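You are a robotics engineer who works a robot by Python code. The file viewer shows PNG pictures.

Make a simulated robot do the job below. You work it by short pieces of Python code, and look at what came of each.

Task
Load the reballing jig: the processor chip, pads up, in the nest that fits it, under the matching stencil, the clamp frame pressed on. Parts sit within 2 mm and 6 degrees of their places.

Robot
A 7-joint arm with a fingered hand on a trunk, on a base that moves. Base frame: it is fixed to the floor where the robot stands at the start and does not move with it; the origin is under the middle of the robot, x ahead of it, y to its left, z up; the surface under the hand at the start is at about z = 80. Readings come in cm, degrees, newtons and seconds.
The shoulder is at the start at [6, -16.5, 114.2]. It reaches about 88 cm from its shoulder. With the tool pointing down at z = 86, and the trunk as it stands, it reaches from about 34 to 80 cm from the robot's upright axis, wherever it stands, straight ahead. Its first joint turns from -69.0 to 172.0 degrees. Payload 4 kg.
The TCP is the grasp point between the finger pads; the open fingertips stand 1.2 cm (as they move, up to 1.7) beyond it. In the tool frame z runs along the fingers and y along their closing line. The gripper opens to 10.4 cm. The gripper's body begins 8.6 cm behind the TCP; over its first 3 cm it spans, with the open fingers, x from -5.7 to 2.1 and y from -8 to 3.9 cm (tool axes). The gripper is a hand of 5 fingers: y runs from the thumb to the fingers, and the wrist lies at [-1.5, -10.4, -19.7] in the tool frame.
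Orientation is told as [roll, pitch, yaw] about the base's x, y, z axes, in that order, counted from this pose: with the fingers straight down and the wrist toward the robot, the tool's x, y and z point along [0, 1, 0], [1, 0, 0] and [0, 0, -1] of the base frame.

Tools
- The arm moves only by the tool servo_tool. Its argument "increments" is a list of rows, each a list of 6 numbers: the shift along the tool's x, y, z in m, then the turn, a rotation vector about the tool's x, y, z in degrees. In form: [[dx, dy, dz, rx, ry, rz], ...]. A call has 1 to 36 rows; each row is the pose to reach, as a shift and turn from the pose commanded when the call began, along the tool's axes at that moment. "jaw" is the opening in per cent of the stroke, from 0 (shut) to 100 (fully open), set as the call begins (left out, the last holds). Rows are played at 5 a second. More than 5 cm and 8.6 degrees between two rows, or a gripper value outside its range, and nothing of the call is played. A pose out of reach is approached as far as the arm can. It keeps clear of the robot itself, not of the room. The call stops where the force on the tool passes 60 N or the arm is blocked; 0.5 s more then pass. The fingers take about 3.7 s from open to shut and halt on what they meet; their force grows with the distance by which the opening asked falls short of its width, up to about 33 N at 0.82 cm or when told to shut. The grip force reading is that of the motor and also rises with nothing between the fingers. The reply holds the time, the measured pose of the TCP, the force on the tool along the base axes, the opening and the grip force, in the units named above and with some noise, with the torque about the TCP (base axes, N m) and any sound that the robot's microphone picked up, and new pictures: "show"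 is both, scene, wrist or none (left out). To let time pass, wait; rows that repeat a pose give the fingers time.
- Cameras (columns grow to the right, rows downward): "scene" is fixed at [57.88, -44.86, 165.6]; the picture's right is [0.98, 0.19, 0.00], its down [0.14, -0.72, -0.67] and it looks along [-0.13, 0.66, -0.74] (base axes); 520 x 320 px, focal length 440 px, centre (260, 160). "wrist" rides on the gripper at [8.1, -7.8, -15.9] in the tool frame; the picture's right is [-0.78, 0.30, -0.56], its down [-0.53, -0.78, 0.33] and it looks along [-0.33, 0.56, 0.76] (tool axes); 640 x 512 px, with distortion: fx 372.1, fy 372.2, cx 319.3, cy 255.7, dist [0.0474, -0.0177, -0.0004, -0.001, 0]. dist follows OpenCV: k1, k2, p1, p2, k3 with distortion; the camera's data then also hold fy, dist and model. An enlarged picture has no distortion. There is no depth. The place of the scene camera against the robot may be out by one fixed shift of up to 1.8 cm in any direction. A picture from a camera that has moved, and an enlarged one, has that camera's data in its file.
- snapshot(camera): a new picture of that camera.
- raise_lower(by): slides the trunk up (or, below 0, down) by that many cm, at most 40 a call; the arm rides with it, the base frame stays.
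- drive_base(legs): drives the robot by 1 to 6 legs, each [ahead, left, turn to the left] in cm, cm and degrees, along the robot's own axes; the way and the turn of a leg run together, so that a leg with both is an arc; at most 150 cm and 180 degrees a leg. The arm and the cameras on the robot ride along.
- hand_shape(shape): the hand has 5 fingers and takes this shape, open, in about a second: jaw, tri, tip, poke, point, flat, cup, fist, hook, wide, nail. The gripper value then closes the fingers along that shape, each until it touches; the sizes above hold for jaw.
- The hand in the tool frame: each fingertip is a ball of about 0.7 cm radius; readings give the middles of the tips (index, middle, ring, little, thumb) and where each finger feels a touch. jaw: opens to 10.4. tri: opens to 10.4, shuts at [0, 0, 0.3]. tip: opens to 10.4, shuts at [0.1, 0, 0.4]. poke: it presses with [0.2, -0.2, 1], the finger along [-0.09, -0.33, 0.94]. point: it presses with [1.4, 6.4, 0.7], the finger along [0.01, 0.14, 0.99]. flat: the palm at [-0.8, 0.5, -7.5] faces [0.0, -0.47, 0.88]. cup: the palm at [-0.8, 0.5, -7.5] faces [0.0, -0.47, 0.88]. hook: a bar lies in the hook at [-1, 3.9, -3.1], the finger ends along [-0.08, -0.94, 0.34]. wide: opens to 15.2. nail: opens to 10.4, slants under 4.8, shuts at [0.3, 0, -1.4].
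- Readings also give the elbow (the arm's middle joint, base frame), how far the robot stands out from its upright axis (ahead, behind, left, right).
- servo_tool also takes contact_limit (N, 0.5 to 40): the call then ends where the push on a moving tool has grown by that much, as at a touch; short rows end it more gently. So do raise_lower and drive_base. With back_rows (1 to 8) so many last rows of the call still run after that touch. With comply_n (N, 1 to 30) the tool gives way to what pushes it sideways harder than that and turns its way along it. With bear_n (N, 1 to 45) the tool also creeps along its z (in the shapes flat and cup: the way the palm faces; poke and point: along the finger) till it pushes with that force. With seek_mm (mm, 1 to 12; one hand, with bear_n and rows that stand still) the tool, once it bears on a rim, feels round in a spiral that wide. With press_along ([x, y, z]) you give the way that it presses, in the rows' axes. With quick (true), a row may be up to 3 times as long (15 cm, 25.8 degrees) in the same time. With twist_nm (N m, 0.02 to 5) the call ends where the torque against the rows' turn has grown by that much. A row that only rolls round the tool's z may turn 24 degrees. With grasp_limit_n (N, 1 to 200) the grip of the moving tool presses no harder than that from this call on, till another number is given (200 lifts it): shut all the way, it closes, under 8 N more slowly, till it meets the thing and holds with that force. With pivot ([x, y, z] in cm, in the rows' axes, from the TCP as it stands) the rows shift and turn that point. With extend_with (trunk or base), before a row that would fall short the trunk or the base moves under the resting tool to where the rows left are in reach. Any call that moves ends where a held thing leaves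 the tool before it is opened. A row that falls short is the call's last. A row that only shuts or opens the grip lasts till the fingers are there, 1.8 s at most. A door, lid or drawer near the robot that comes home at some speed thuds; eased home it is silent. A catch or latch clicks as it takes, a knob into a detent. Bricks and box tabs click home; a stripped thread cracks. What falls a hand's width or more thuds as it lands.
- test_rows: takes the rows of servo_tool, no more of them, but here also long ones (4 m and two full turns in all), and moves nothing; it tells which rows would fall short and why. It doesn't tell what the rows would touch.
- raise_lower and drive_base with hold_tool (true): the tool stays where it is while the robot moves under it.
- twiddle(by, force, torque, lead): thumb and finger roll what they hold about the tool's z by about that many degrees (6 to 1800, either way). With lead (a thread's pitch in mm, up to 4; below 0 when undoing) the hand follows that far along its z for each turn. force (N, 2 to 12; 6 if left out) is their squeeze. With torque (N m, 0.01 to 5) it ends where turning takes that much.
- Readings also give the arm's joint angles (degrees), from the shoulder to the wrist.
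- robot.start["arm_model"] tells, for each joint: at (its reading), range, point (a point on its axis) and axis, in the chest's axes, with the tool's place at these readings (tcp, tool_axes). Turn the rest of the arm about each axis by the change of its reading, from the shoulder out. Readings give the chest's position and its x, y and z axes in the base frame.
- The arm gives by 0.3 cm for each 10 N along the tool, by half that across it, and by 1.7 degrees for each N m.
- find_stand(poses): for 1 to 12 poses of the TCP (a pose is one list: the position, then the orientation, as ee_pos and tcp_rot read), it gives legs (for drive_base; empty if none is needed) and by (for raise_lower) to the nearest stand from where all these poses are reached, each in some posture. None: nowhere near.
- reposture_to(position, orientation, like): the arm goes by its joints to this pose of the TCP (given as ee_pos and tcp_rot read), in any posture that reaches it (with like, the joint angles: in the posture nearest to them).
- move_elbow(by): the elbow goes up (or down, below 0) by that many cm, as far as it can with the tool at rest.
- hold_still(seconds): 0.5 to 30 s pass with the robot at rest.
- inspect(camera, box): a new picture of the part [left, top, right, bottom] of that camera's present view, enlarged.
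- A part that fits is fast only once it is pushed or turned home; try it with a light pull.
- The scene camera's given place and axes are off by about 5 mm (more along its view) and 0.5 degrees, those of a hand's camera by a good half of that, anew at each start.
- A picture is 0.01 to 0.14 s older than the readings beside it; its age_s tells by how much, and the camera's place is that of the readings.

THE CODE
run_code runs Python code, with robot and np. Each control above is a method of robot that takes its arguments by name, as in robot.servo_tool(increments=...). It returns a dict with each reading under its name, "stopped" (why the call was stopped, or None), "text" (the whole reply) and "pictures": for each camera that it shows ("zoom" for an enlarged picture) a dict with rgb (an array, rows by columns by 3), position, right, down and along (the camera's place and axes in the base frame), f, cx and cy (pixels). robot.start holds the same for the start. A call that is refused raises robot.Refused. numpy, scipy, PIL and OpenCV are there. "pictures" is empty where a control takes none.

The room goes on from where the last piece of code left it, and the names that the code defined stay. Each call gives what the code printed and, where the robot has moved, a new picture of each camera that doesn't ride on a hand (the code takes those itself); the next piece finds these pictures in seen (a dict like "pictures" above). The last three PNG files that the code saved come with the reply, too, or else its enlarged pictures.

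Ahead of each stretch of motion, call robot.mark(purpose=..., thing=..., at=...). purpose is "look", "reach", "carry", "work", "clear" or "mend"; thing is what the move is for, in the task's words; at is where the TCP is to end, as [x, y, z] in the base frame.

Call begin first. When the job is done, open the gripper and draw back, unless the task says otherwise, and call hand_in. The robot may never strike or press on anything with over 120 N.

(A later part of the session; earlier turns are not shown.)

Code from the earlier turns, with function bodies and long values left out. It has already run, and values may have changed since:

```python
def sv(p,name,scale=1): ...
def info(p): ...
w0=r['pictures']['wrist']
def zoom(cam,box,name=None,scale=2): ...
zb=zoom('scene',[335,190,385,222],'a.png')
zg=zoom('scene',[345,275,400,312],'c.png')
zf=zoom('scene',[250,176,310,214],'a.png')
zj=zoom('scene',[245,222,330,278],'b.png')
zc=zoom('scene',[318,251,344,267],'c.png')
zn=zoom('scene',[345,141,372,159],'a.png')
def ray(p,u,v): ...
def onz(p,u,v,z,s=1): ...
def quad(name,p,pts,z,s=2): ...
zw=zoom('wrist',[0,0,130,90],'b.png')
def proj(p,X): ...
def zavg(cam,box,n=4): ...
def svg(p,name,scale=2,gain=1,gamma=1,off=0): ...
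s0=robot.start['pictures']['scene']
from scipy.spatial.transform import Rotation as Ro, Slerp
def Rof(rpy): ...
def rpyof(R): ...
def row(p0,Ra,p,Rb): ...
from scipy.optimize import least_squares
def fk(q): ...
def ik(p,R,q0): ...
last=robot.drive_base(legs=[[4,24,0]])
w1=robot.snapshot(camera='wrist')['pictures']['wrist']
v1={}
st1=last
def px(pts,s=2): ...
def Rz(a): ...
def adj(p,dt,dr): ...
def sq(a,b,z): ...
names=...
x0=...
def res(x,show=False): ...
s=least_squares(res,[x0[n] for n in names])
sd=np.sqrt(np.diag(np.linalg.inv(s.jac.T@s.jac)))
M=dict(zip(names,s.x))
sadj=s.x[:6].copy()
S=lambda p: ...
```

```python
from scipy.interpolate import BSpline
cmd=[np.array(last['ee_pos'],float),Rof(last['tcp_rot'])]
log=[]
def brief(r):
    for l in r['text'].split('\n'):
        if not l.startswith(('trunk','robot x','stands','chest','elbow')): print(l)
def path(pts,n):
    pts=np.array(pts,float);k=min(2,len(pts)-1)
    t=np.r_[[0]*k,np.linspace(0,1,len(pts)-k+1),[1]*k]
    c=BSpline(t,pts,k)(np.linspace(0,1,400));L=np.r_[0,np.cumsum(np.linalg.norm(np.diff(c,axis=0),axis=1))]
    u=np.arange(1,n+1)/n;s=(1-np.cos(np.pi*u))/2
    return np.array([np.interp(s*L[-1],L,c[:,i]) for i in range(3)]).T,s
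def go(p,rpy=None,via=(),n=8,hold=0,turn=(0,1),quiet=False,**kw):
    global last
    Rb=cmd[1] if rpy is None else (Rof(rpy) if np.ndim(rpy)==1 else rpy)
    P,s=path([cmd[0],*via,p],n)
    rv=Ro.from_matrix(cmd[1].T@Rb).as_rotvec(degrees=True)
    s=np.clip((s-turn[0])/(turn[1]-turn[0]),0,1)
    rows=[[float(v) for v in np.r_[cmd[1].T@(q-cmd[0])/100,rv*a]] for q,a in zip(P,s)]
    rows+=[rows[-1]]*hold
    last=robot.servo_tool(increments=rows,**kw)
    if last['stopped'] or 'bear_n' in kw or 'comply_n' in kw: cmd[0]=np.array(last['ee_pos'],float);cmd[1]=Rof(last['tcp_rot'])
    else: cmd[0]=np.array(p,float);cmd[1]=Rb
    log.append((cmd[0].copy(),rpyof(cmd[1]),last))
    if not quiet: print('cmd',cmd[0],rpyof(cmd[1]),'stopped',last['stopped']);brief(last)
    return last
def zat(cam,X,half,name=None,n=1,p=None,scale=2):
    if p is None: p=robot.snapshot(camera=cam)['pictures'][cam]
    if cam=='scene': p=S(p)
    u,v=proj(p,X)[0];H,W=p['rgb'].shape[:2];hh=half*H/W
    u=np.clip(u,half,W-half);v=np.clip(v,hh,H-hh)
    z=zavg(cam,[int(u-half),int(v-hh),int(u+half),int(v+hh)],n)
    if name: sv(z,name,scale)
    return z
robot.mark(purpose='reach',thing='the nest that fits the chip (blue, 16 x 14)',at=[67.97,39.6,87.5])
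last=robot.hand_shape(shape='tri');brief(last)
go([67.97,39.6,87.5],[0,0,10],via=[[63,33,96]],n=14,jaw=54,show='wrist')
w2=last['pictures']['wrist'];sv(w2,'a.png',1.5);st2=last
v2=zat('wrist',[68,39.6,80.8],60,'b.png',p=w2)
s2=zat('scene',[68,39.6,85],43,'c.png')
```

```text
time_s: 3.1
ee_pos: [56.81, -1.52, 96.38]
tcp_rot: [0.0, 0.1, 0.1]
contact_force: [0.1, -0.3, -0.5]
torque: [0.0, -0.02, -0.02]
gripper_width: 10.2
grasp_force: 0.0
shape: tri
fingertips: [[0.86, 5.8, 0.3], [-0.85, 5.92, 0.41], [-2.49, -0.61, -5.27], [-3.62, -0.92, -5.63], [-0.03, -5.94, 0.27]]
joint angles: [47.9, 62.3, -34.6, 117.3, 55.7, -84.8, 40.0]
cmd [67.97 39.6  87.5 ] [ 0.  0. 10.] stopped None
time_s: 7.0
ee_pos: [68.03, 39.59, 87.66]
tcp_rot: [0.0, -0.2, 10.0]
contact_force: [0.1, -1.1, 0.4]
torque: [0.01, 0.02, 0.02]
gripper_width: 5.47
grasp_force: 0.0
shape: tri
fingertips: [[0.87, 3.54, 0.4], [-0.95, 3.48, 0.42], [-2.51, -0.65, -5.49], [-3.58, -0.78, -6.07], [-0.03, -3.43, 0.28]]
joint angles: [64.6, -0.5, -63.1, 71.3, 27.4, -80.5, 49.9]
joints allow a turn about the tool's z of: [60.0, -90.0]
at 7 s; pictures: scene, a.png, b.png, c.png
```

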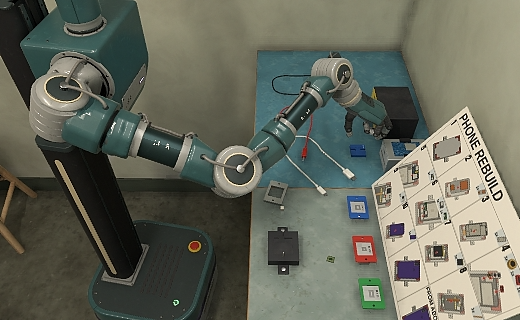

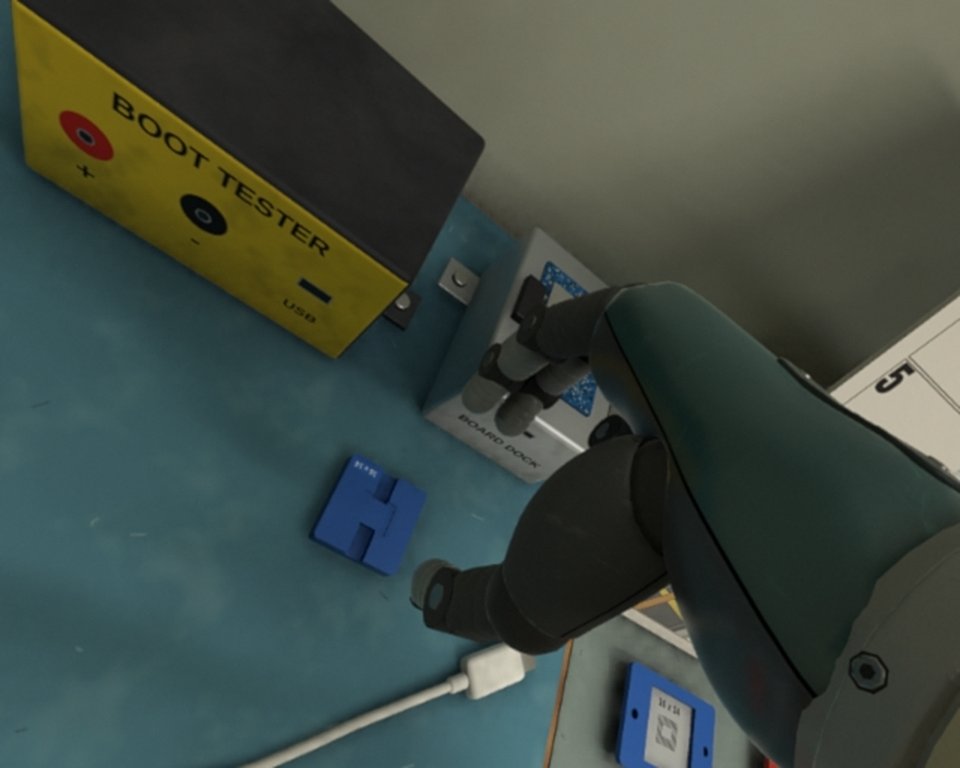

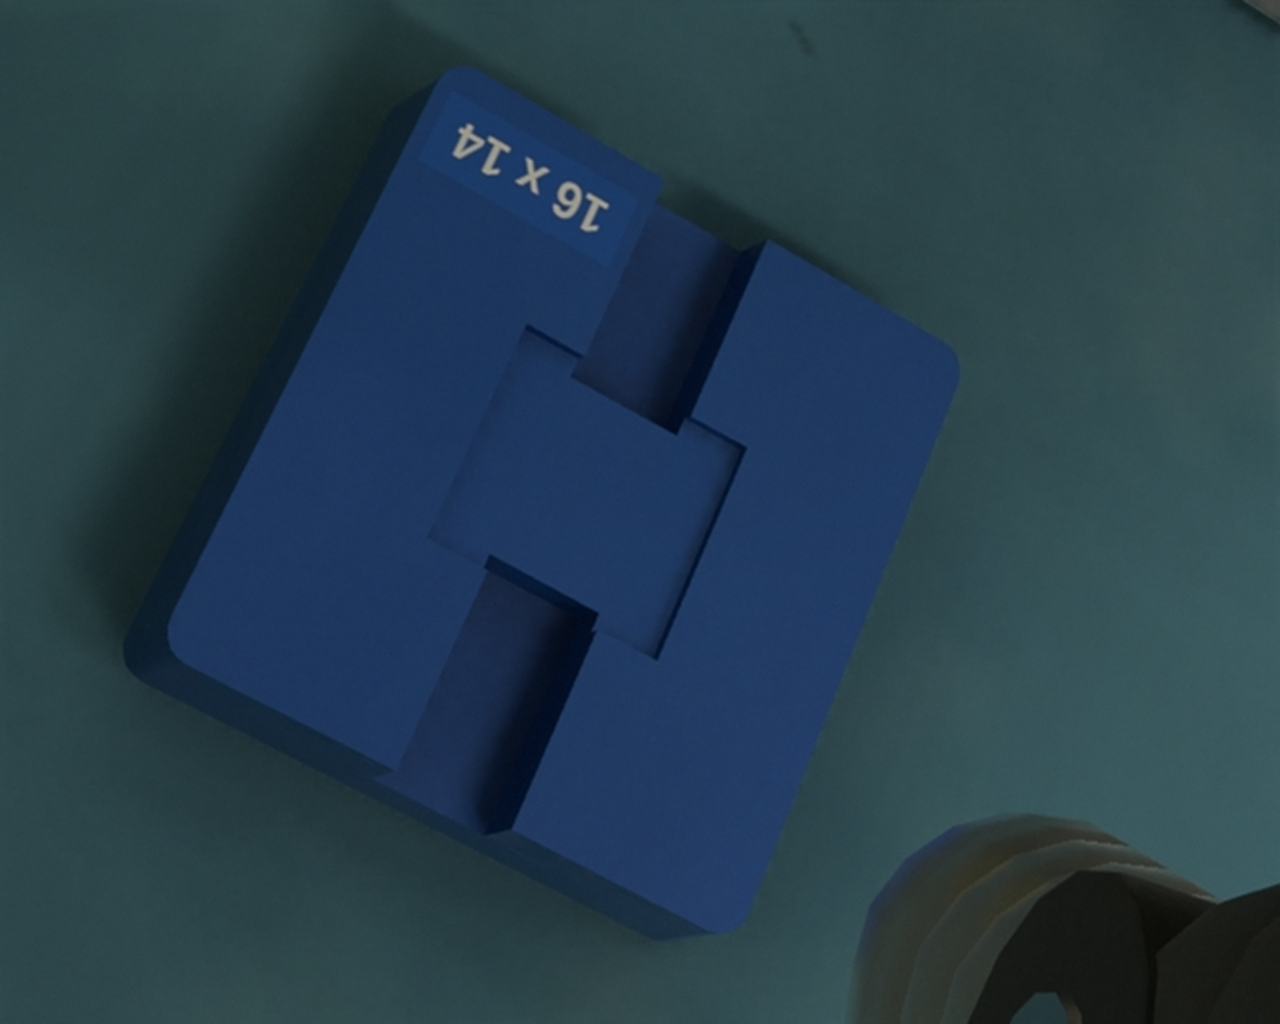

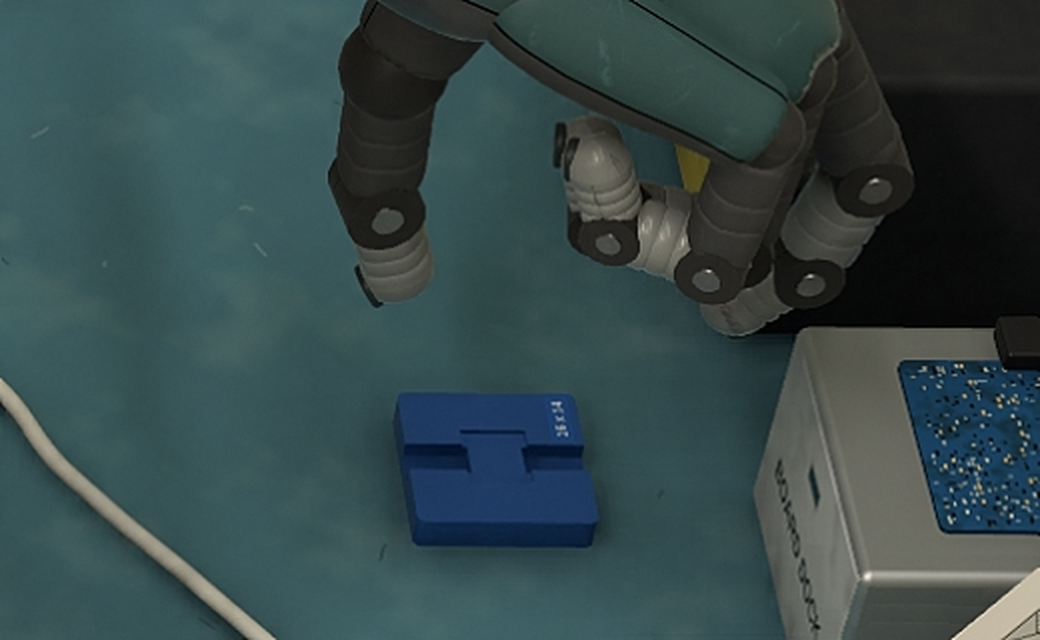

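```python
quad('pocket',v2,[(428,537),(526,323),(747,448),(657,660)],80.75)
quad('slot ends',v2,[(399,771),(664,180),(769,239),(511,828)],80.75)
Rt=Rof(last['tcp_rot']);pt=np.array(last['ee_pos'])
def onplane(p,u,v,n,X,s=1):
    o,d=ray(p,(u+.5)/s-.5,(v+.5)/s-.5); return o+d*((X-o)@n)/(d@n)
for nm,u,v,x in [('midPIP',875,190,-1.8),('midDIP',810,285,-1.7),('midtip',735,305,-.95),('thumbtip',395,272,0),('ringtip',590,150,-2.5),('littletip',603,162,-3.58)]:
    print(nm,Rt.T@(onplane(S(s2),u,v,Rt[:,0],pt+Rt[:,0]*x,2)-pt))
for u,v,z in [(754,488,79.95),(802,327,84.95),(866,577,84.95)]:
    print('dock',Rt.T@(onz(S(s2),u,v,z,2)-pt))
print('dock w',Rt.T@(onz(w2,421,412,79.95,1.5)-pt),Rt.T@(onz(w2,531,484,79.95,1.5)-pt))
print('tester w',Rt.T@(onz(w2,335,358,79.95,1.5)-pt))
vf=zavg('wrist',[270,180,430,330],1);sv(vf,'a.png',2)
vt=zavg('wrist',[255,355,345,435],1);sv(vt,'b.png',2)
ft=np.array(last['fingertips'])@Rt.T+pt
print(proj(vf,ft)*2,proj(vt,ft)*2)
v2st=zavg('wrist',[395,425,495,511],1);sv(v2st,'c.png',2)
```

```text
pocket centre [67.93 39.98 80.75]
   [67.09 40.66 80.75] len 1.43 ang 10.2
   [68.5  40.91 80.75] len 1.63 ang -80.3
   [68.77 39.3  80.75] len 1.42 ang -170.3
   [67.37 39.06 80.75] len 1.62 ang 99.8
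slot ends centre [67.93 39.98 80.75]
   [65.92 40.02 80.75] len 3.94 ang 10.1
   [69.8  40.71 80.75] len 0.80 ang -79.2
   [69.95 39.92 80.75] len 3.95 ang -170.4
   [66.06 39.27 80.75] len 0.76 ang 99.9
midPIP [-1.8   5.88 -2.99]
midDIP [-1.7   5.13 -0.16]
midtip [-0.95  3.94  1.18]
thumbtip [ 0.   -3.15  1.2 ]
ringtip [-2.5  -0.34 -4.71]
littletip [-3.58 -0.34 -5.39]
dock [-0.09  5.72  7.73]
dock [-0.04  5.81  2.73]
dock [-7.35  5.89  2.73]
dock w [0.05 5.89 7.73] [-7.43  5.79  7.73]
tester w [5.05 5.85 7.73]
[[ 408.25  560.28]
 [ 571.71  679.71]
 [1172.58 1088.74]
 [1366.84 1174.78]
 [ 214.36 1426.48]] [[  845.96 -1201.82]
 [ 1156.57  -974.85]
 [ 2298.4   -197.58]
 [ 2667.55   -34.07]
 [  477.51   444.22]]
at 7 s; pictures: a.png, b.png, c.png
```

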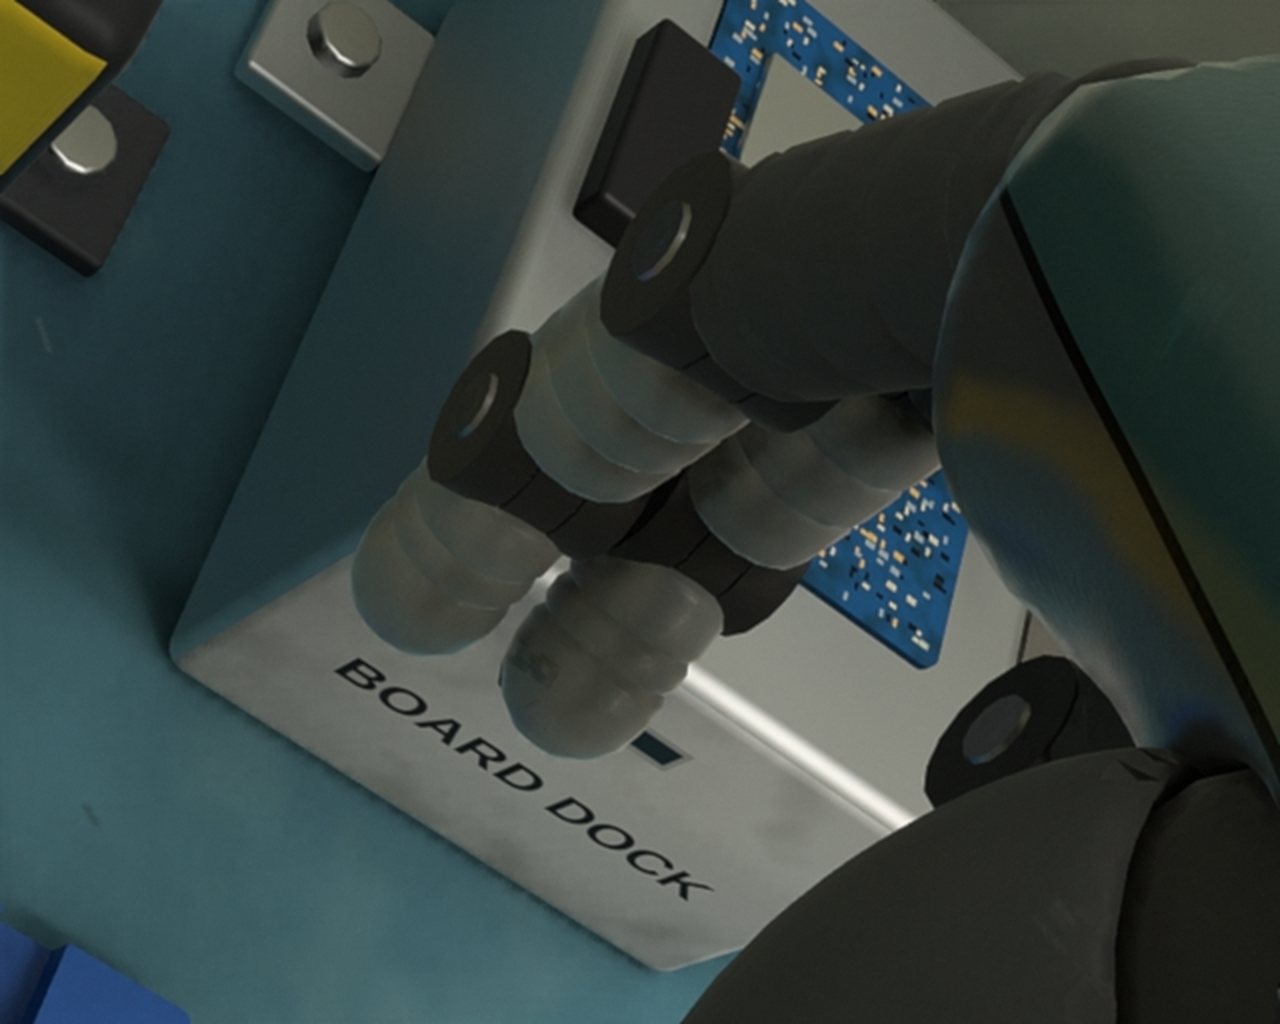

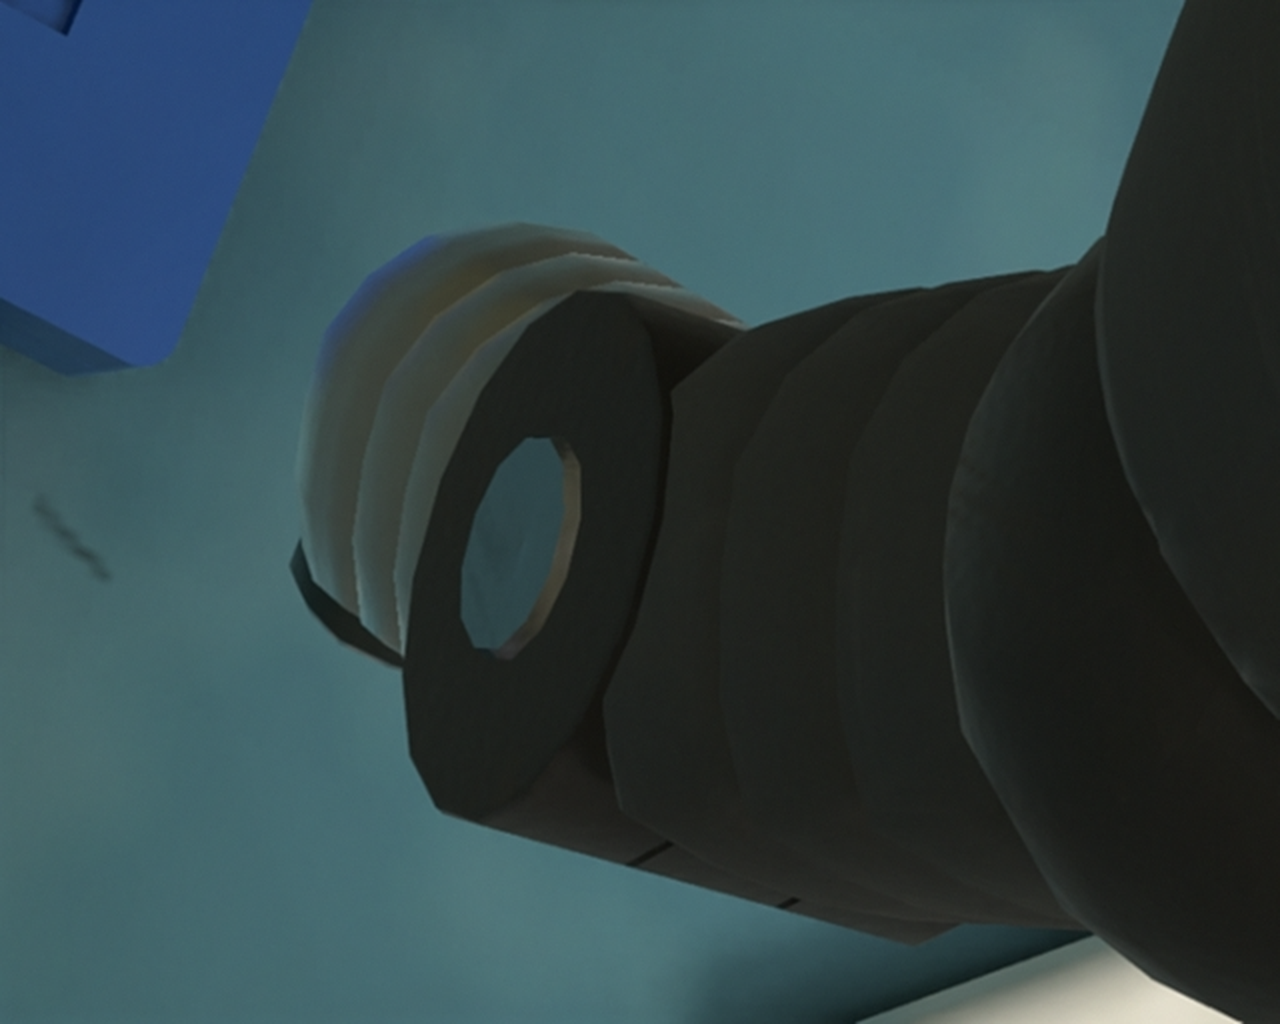

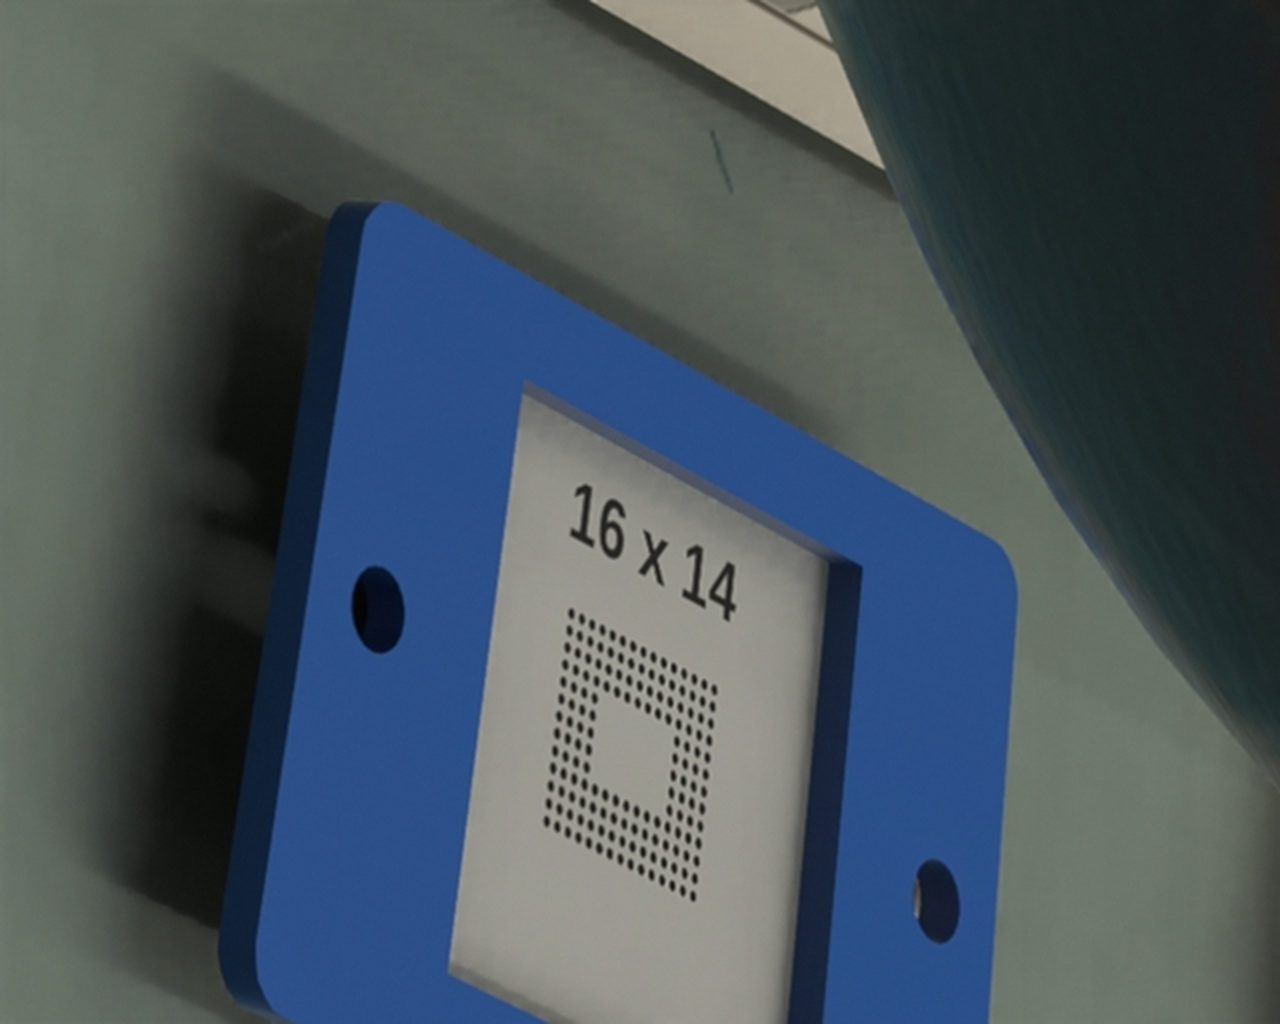

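```python
def camrel(p,s):
    R=Rof(s['tcp_rot']);return R.T@(p['position']-s['ee_pos']),R.T@np.array([p[k] for k in('right','down','along')]).T
np.set_printoptions(precision=3,suppress=True)
print(camrel(w2,st2))
def cone(p,pts,s=2):
    D=np.array([ray(p,*q)[1] for q in px(pts,s)])
    a=np.linalg.lstsq(D,np.ones(len(D)),rcond=None)[0];n=np.linalg.norm(a);return a/n,np.arccos(1/n)
for nm,p,pts,i in [('index',vf,[(352,575),(362,535),(375,625),(400,645),(432,655),(465,649),(490,632)],0),('middle',vf,[(502,680),(512,715),(535,745),(560,755),(583,759),(620,745),(645,720),(508,645)],1),('thumb',vt,[(297,460),(310,375),(330,325),(370,275),(430,238),(302,540)],4)]:
    d,a=cone(p,pts);L=(ft[i]-p['position'])@d
    print(nm,'radius',L*np.sin(a),'seen-reading (tool)',Rt.T@(p['position']+d*L-ft[i]))
quad('st holes',v2st,[(378,609),(936,900)],81.15)
quad('st win',v2st,[(448,974),(523,380),(862,566)],81.15)
quad('st win v1',v1['st'],[(251,243),(740,502),(516,798)],81.15)
def tri(obs):
    A=np.zeros((3,3));b=np.zeros(3);rs=[]
    for p,uv,s in obs:
        o,d=ray(p,*px(uv,s));Q=np.eye(3)-np.outer(d,d);A+=Q;b+=Q@o;rs.append((o,Q))
    X=np.linalg.solve(A,b);return X,[np.linalg.norm(Q@(X-o)).round(3) for o,Q in rs]
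print(tri([(v2st,(523,380),2),(v1['st'],(251,243),2)]),tri([(v2st,(862,566),2),(v1['st'],(740,502),2)]))
```

```text
(array([  7.943,  -7.846, -15.847]), array([[-0.777, -0.534, -0.334],
       [ 0.295, -0.777,  0.557],
       [-0.556,  0.334,  0.761]]))
index radius 0.6804645649205622 seen-reading (tool) [-0.219 -0.005 -0.095]
middle radius 0.6581365719626713 seen-reading (tool) [-0.041  0.017 -0.034]
thumb radius 0.8259486533460408 seen-reading (tool) [-0.147  0.027 -0.082]
st holes centre [68.618 20.77  81.15 ]
   [68.194 23.402 81.15 ] len 5.33 ang -80.8
   [69.043 18.138 81.15 ] len 5.33 ang 99.2
st win centre [69.077 21.404 81.15 ]
   [66.692 22.164 81.15 ] len 3.35 ang 8.9
   [69.998 22.681 81.15 ] len 3.36 ang -80.7
   [70.543 19.368 81.15 ] len 4.76 ang 144.0
st win v1 centre [69.367 19.811 81.15 ]
   [70.115 22.208 81.15 ] len 3.36 ang -80.7
   [70.657 18.888 81.15 ] len 3.37 ang -170.6
   [67.327 18.338 81.15 ] len 4.77 ang 54.2
(array([70.218, 22.339, 80.867]), [np.float64(0.072), np.float64(0.072)]) (array([70.763, 18.989, 80.875]), [np.float64(0.068), np.float64(0.068)])
at 7 s; pictures: none, as the robot has not moved
```

```python
ex=np.array([np.cos(np.radians(10)),np.sin(np.radians(10)),0]);ey=np.array([-ex[1],ex[0],0]);ez=np.array([0,0,1.])
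g=np.array([67.96,40.05,0])-1.45*ex
robot.mark(purpose='reach',thing='the nest that fits the chip (blue, 16 x 14)',at=[float(g[0]),float(g[1]),80.8])
go(g+81.6*ez,via=[g+86.5*ez],n=7,jaw=75,show='wrist')
w3=last['pictures']['wrist'];st3=last
v3=zat('wrist',[67.5,40,80.5],100,'b.png',p=w3)
s3=zat('scene',[69,40,83],36,'c.png')
print(camrel(w3,st3)[0])
```

```text
cmd [66.532 39.798 81.6  ] [ 0.  0. 10.] stopped None
time_s: 8.8
ee_pos: [66.61, 39.87, 81.68]
tcp_rot: [0.0, -0.2, 10.0]
contact_force: [-0.7, -0.8, -0.4]
torque: [0.02, 0.01, -0.01]
gripper_width: 7.61
grasp_force: 0.2
shape: tri
fingertips: [[0.96, 4.56, 0.36], [-0.91, 4.65, 0.45], [-2.51, -0.65, -5.49], [-3.58, -0.78, -6.07], [0.03, -4.72, 0.37]]
joint angles: [58.8, 0.0, -65.6, 71.4, 23.0, -76.2, 52.4]
joints allow a turn about the tool's z of: [60.0, -90.0]
[  7.805  -7.869 -15.988]
at 9 s; pictures: scene, b.png, c.png
```

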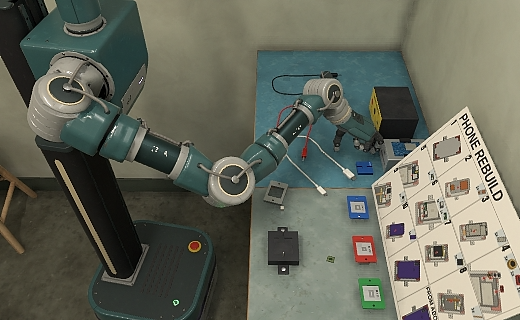

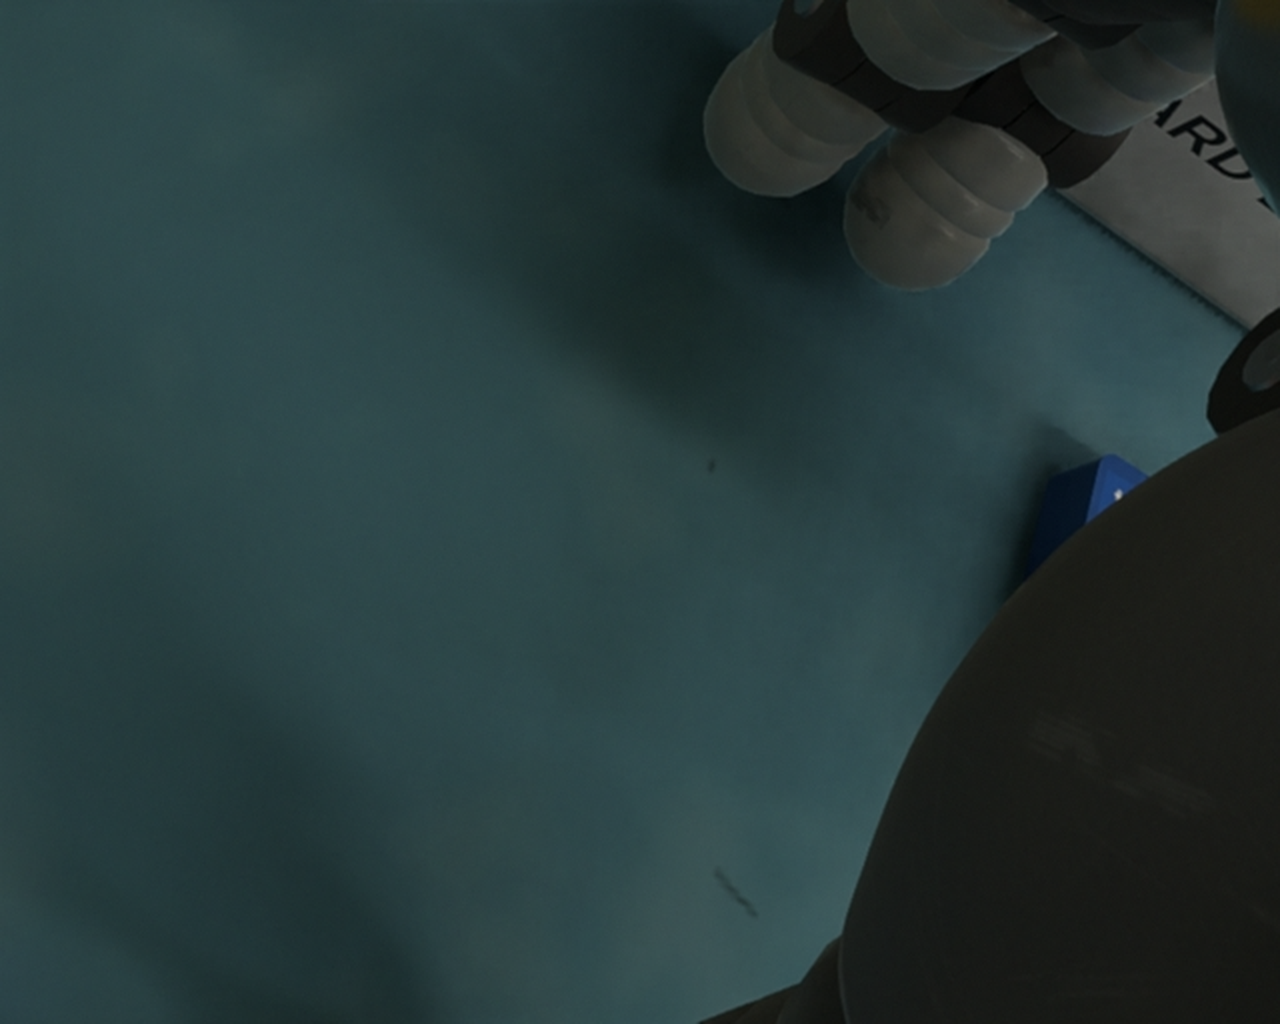

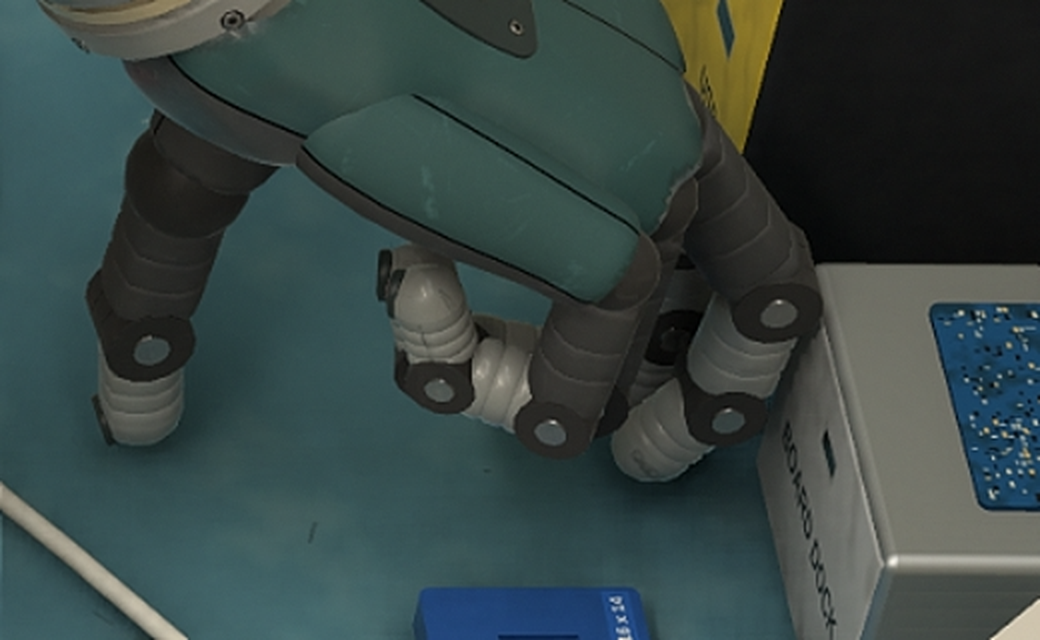

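```python
zn2=zavg('scene',[336,150,396,187],3);sv(zn2,'a.png',2)
sv(w3,'b.png',1.5)
z=zoom('scene',[250,130,420,320],'c.png',3)
```

```text
at 9 s; pictures: a.png, b.png, c.png
```

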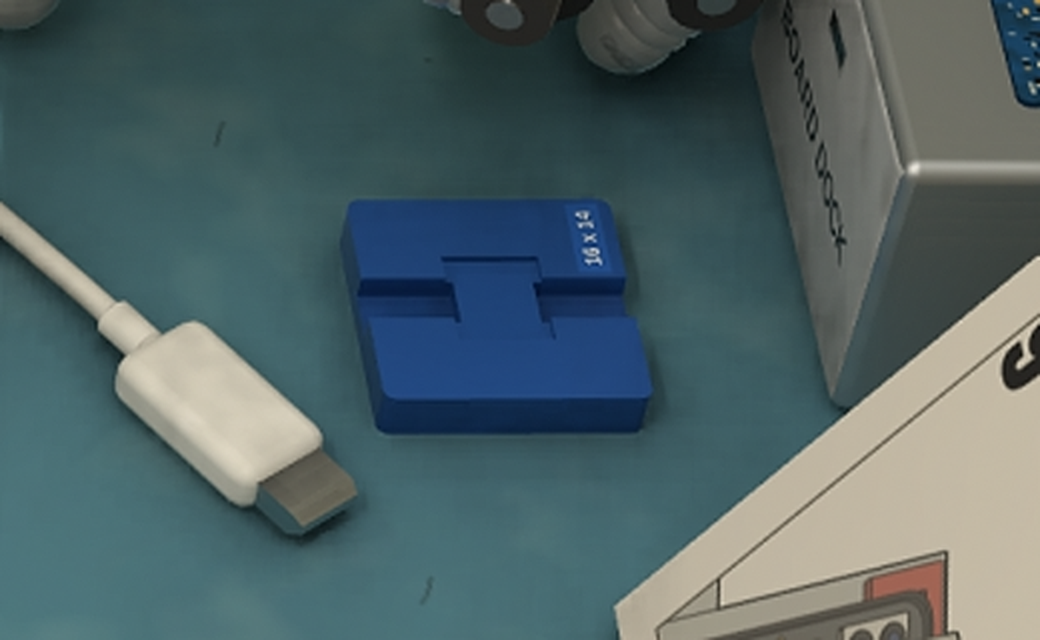

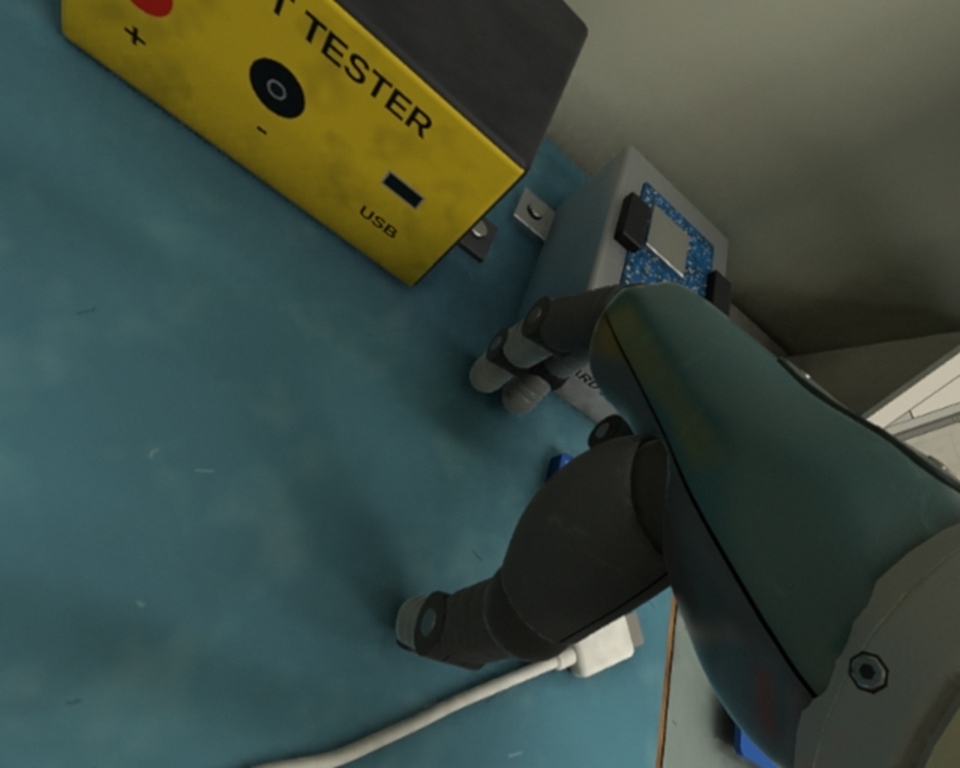

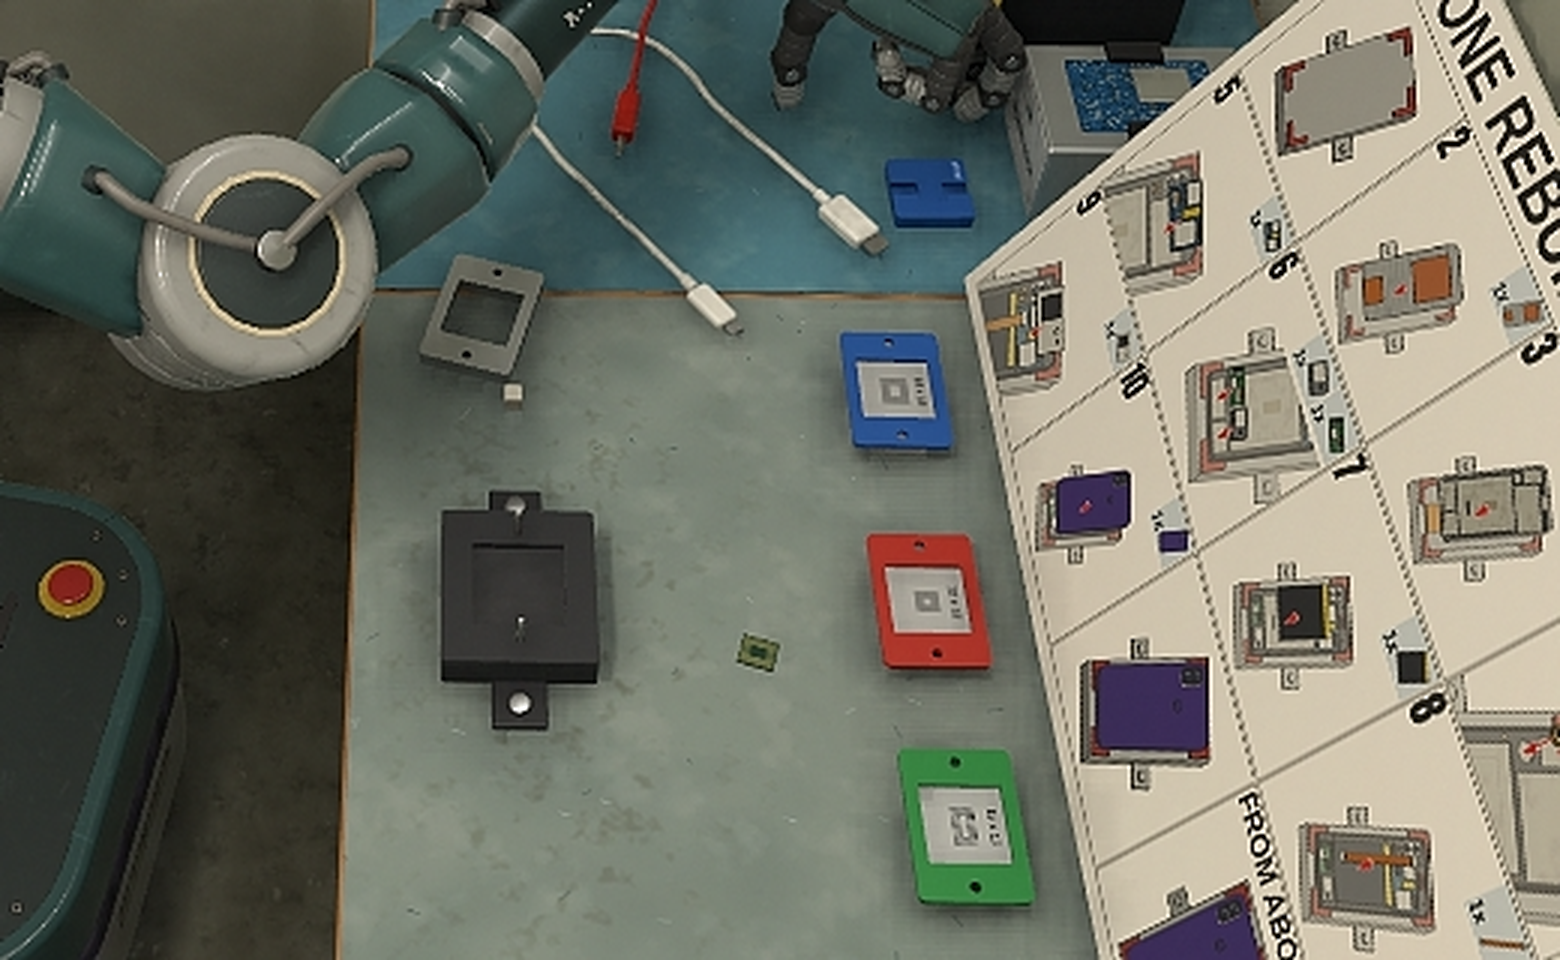

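```python
quad('pocket',S(zn2),[(442,256),(539,257),(556,339),(458,338)],80.75)
nc=np.mean([onz(S(zn2),u,v,80.75,2) for u,v in [(442,256),(539,257),(556,339),(458,338)]],0)
T=np.array([ex,ey,ez])
print('shift',nc-[67.99,39.6,80.75])
for nm,u,v,z in [('plug far corner',195,320,80.7),('plug right',323,438,80.7),('plug left',116,365,80.7),('metal',357,488,80.5),('relief',122,303,80.4),('cable',0,210,80.2),('dock',838,408,79.95),('dock2',753,60,79.95),('poster',614,607,80.3)]:
    print(nm,T@(onz(S(zn2),u,v,z,2)-nc))
Rt=Rof(last['tcp_rot']);pt=np.array(last['ee_pos'])
for nm,u,v,x in [('midPIP',777,313,-1.8),('midPIPedge',823,313,-1.8),('midDIP',727,420,-1.7),('midtip',650,443,-.91),('thumbtip',140,405,0)]:
    print(nm,Rt.T@(onplane(S(s3),u,v,Rt[:,0],pt+Rt[:,0]*(x-.75),2)-pt))
print('dock',Rt.T@(onz(S(s3),888,562,84.95,2)-pt),Rt.T@(onz(S(s3),757,462,79.95,2)-pt))
print('nest corner w',onz(v3,1105,450,80.47,2), 'expected',np.array([68.04,39.91,80.47])+(nc-[67.99,39.6,80.75])+2*ex+2*ey)
# poster plane from wrist + scene
print(tri([(w1,(648,244),1.5),(w0,(325,133),1.5)]))
print('poster', tri([(w1,(273,130),1.5),(S(s0),(394.5,231),1)]),tri([(w1,(577,72),1.5),(S(s0),(459.3,262),1)]))
print('poster bottom',onz(w1,0,56,79.8,1.5),onz(w1,495,335,79.8,1.5))
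```

```text
pocket centre [69.934 33.657 80.75 ]
   [69.07  34.335 80.75 ] len 1.45 ang 10.0
   [70.499 34.587 80.75 ] len 1.64 ang -79.4
   [70.798 32.979 80.75 ] len 1.45 ang -170.0
   [69.369 32.727 80.75 ] len 1.64 ang 100.5
shift [ 1.944 -5.943  0.   ]
plug far corner [-4.569 -0.471 -0.05 ]
plug right [-2.954 -2.759 -0.05 ]
plug left [-5.841 -1.378 -0.05 ]
metal [-2.525 -3.545 -0.25 ]
relief [-5.551  0.119 -0.35 ]
cable [-7.155  2.16  -0.55 ]
dock [ 4.964 -1.423 -0.8  ]
dock2 [ 4.864  5.69  -0.8  ]
poster [ 0.955 -5.579 -0.45 ]
midPIP [-2.55  6.05 -3.97]
midPIPedge [-2.55   6.86  -3.978]
midDIP [-2.45   5.714 -1.117]
midtip [-1.66   4.704  0.329]
thumbtip [-0.75  -4.529  0.365]
dock [-7.866  7.219 -3.245] [-0.768  7.072  1.755]
nest corner w [71.596 36.127 80.47 ] expected [71.607 36.284 80.47 ]
(array([ 77.633, -11.867,  89.076]), [np.float64(5.466), np.float64(5.466)])
poster (array([76.578, 12.9  , 84.188]), [np.float64(0.097), np.float64(0.097)]) (array([85.376,  0.382, 95.426]), [np.float64(0.064), np.float64(0.064)])
poster bottom [72.783 25.837 79.8  ] [77.907 -7.524 79.8  ]
at 9 s; pictures: none, as the robot has not moved
```

```python
for nm,p,s_,pts,sc,x in [('w5.47',vf,st2,[(665,240),(477,405)],2,.87),('w7.61',w3,st3,[(534,315),(496,346)],1.5,.96),('w10.4',w1,st1,[(533,326),(510,338)],1.5,.63)]:
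    Rq=Rof(s_['tcp_rot']);pq=np.array(s_['ee_pos'])
    for (u,v),hw_ in zip(pts,(.9,.8)):
        print(nm,Rq.T@(onplane(p,u,v,Rq[:,0],pq+Rq[:,0]*(x+hw_-.14),sc)-pq))
N=np.array([69.96,34.03,0])
for yaw in (100,):
    g=N-1.25*ex
    rows=[row(cmd[0],cmd[1],cmd[0]+6*ez,cmd[1]),row(cmd[0],cmd[1],g+87*ez,Rof([0,0,yaw])),row(cmd[0],cmd[1],g+80.8*ez,Rof([0,0,yaw])),row(cmd[0],cmd[1],[52,6,88],Rof([0,0,yaw])),row(cmd[0],cmd[1],[52,6,82.5],Rof([0,0,yaw]))]
    print(robot.test_rows(increments=rows)['text'])
z=zavg('wrist',[300,180,430,290],1);sv(z,'a.png',2);vf3=z
```

```text
w5.47 [ 1.63   4.318 -3.588]
w5.47 [ 1.53   3.95  -1.279]
w7.61 [ 1.72   4.178 -4.188]
w7.61 [ 1.62   4.043 -2.04 ]
w10.4 [ 1.39   4.665 -3.556]
w10.4 [ 1.29   5.051 -1.989]
every row is in reach
fingertips at the last pose, as now bent (base frame): [[50.4, 10.4, 82.2], [52.2, 10.7, 82.2], [54.7, 5.7, 88.1], [55.8, 5.8, 88.7], [52.9, 1.4, 82.3]]
at 9 s; pictures: scene, a.png
```

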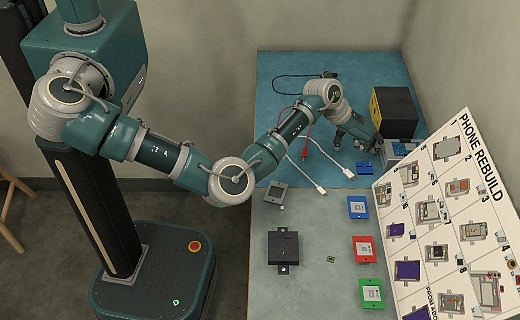

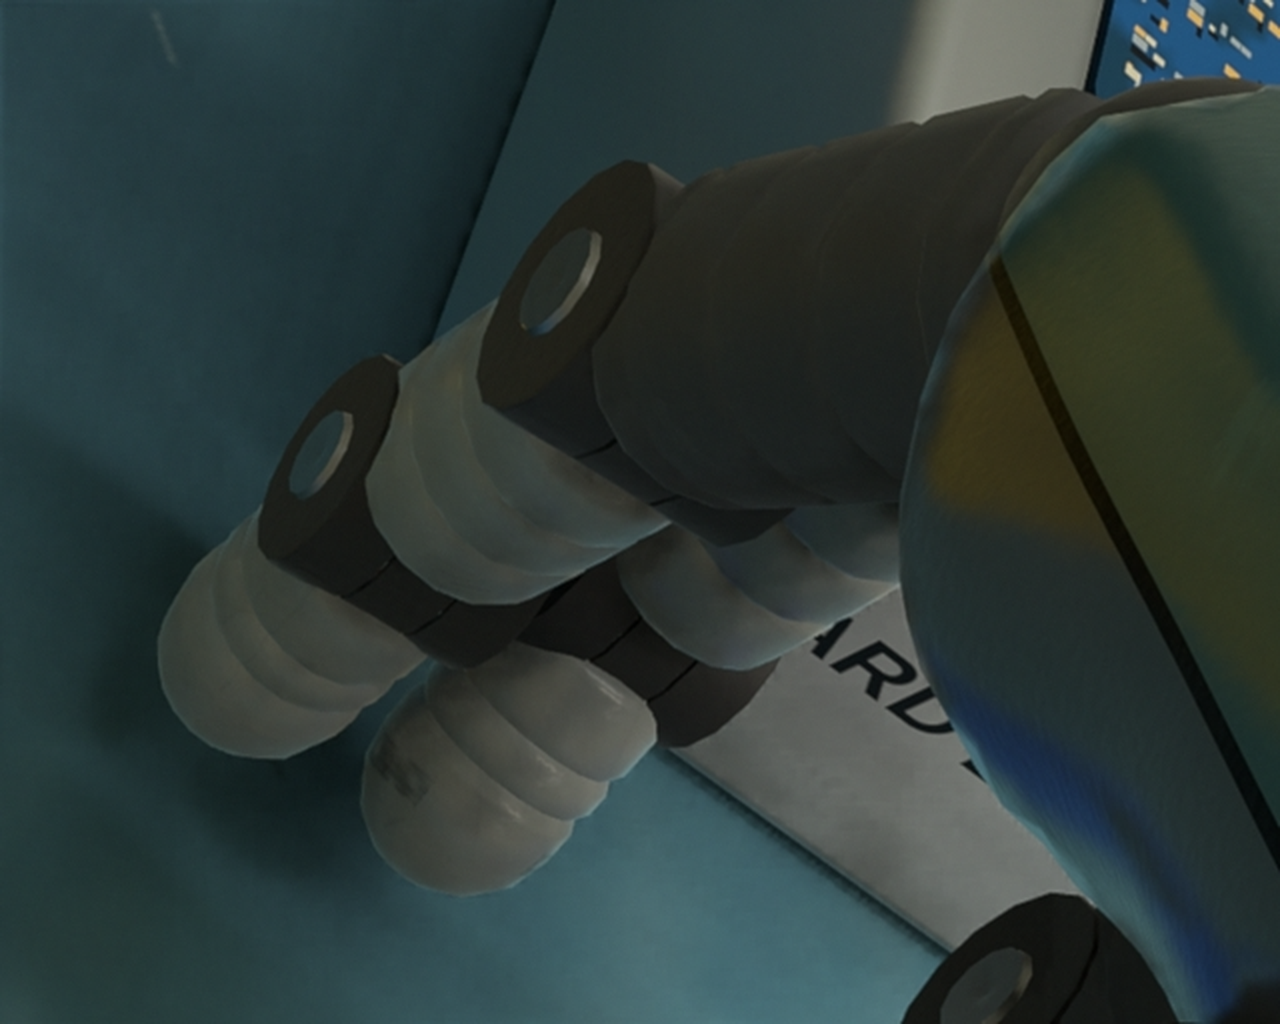

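```python
g=N-1.25*ex
robot.mark(purpose='reach',thing='the nest that fits the chip (blue, 16 x 14), at its new place',at=[float(g[0]),float(g[1]),85.0])
go(g+85*ez,[0,0,100],via=[cmd[0]+4*ez-0.5*ex],n=18,turn=(0.05,1),quiet=True)
print(last['stopped'],last['ee_pos'],last['tcp_rot'])
last=robot.hand_shape(shape='tip');print(last['text'])
w4=robot.snapshot(camera='wrist')['pictures']['wrist'];st4=last;sv(w4,'a.png',1.5)
v4=zat('wrist',N+80.5*ez,70,'b.png',p=w4)
print(camrel(w4,st4)[0])
```

```text
None [68.79, 33.81, 85.09] [0.2, -0.3, 100.0]
time_s: 13.9
ee_pos: [68.78, 33.82, 85.09]
tcp_rot: [0.2, -0.3, 99.9]
contact_force: [-0.9, 0.1, 0.9]
torque: [0.01, -0.02, -0.02]
gripper_width: 10.15
grasp_force: 0.0
shape: tip
fingertips: [[-0.01, 5.61, 0.28], [-0.9, -0.47, -4.27], [-2.51, -0.65, -5.49], [-3.58, -0.78, -6.07], [-0.06, -5.89, 0.18]]
joint angles: [73.1, -1.1, -58.6, 32.3, 90.1, -80.1, -74.4]
elbow: [42.81, 10.12, 105.23]
trunk travel left (down, up): [-63.7, 27.3]
robot x, y, heading: [3.94, 24.19, 0.2]
stands out: [73.4, 24.0, 24.0, 24.0]
chest position: [4.45, 23.89, 114.25]
chest axes: [[1.0, 0.0022, -0.0036], [-0.0022, 1.0, 0.0009], [0.0036, -0.0009, 1.0]]
[  8.072  -8.101 -15.865]
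at 14 s; pictures: scene, a.png, b.png
```

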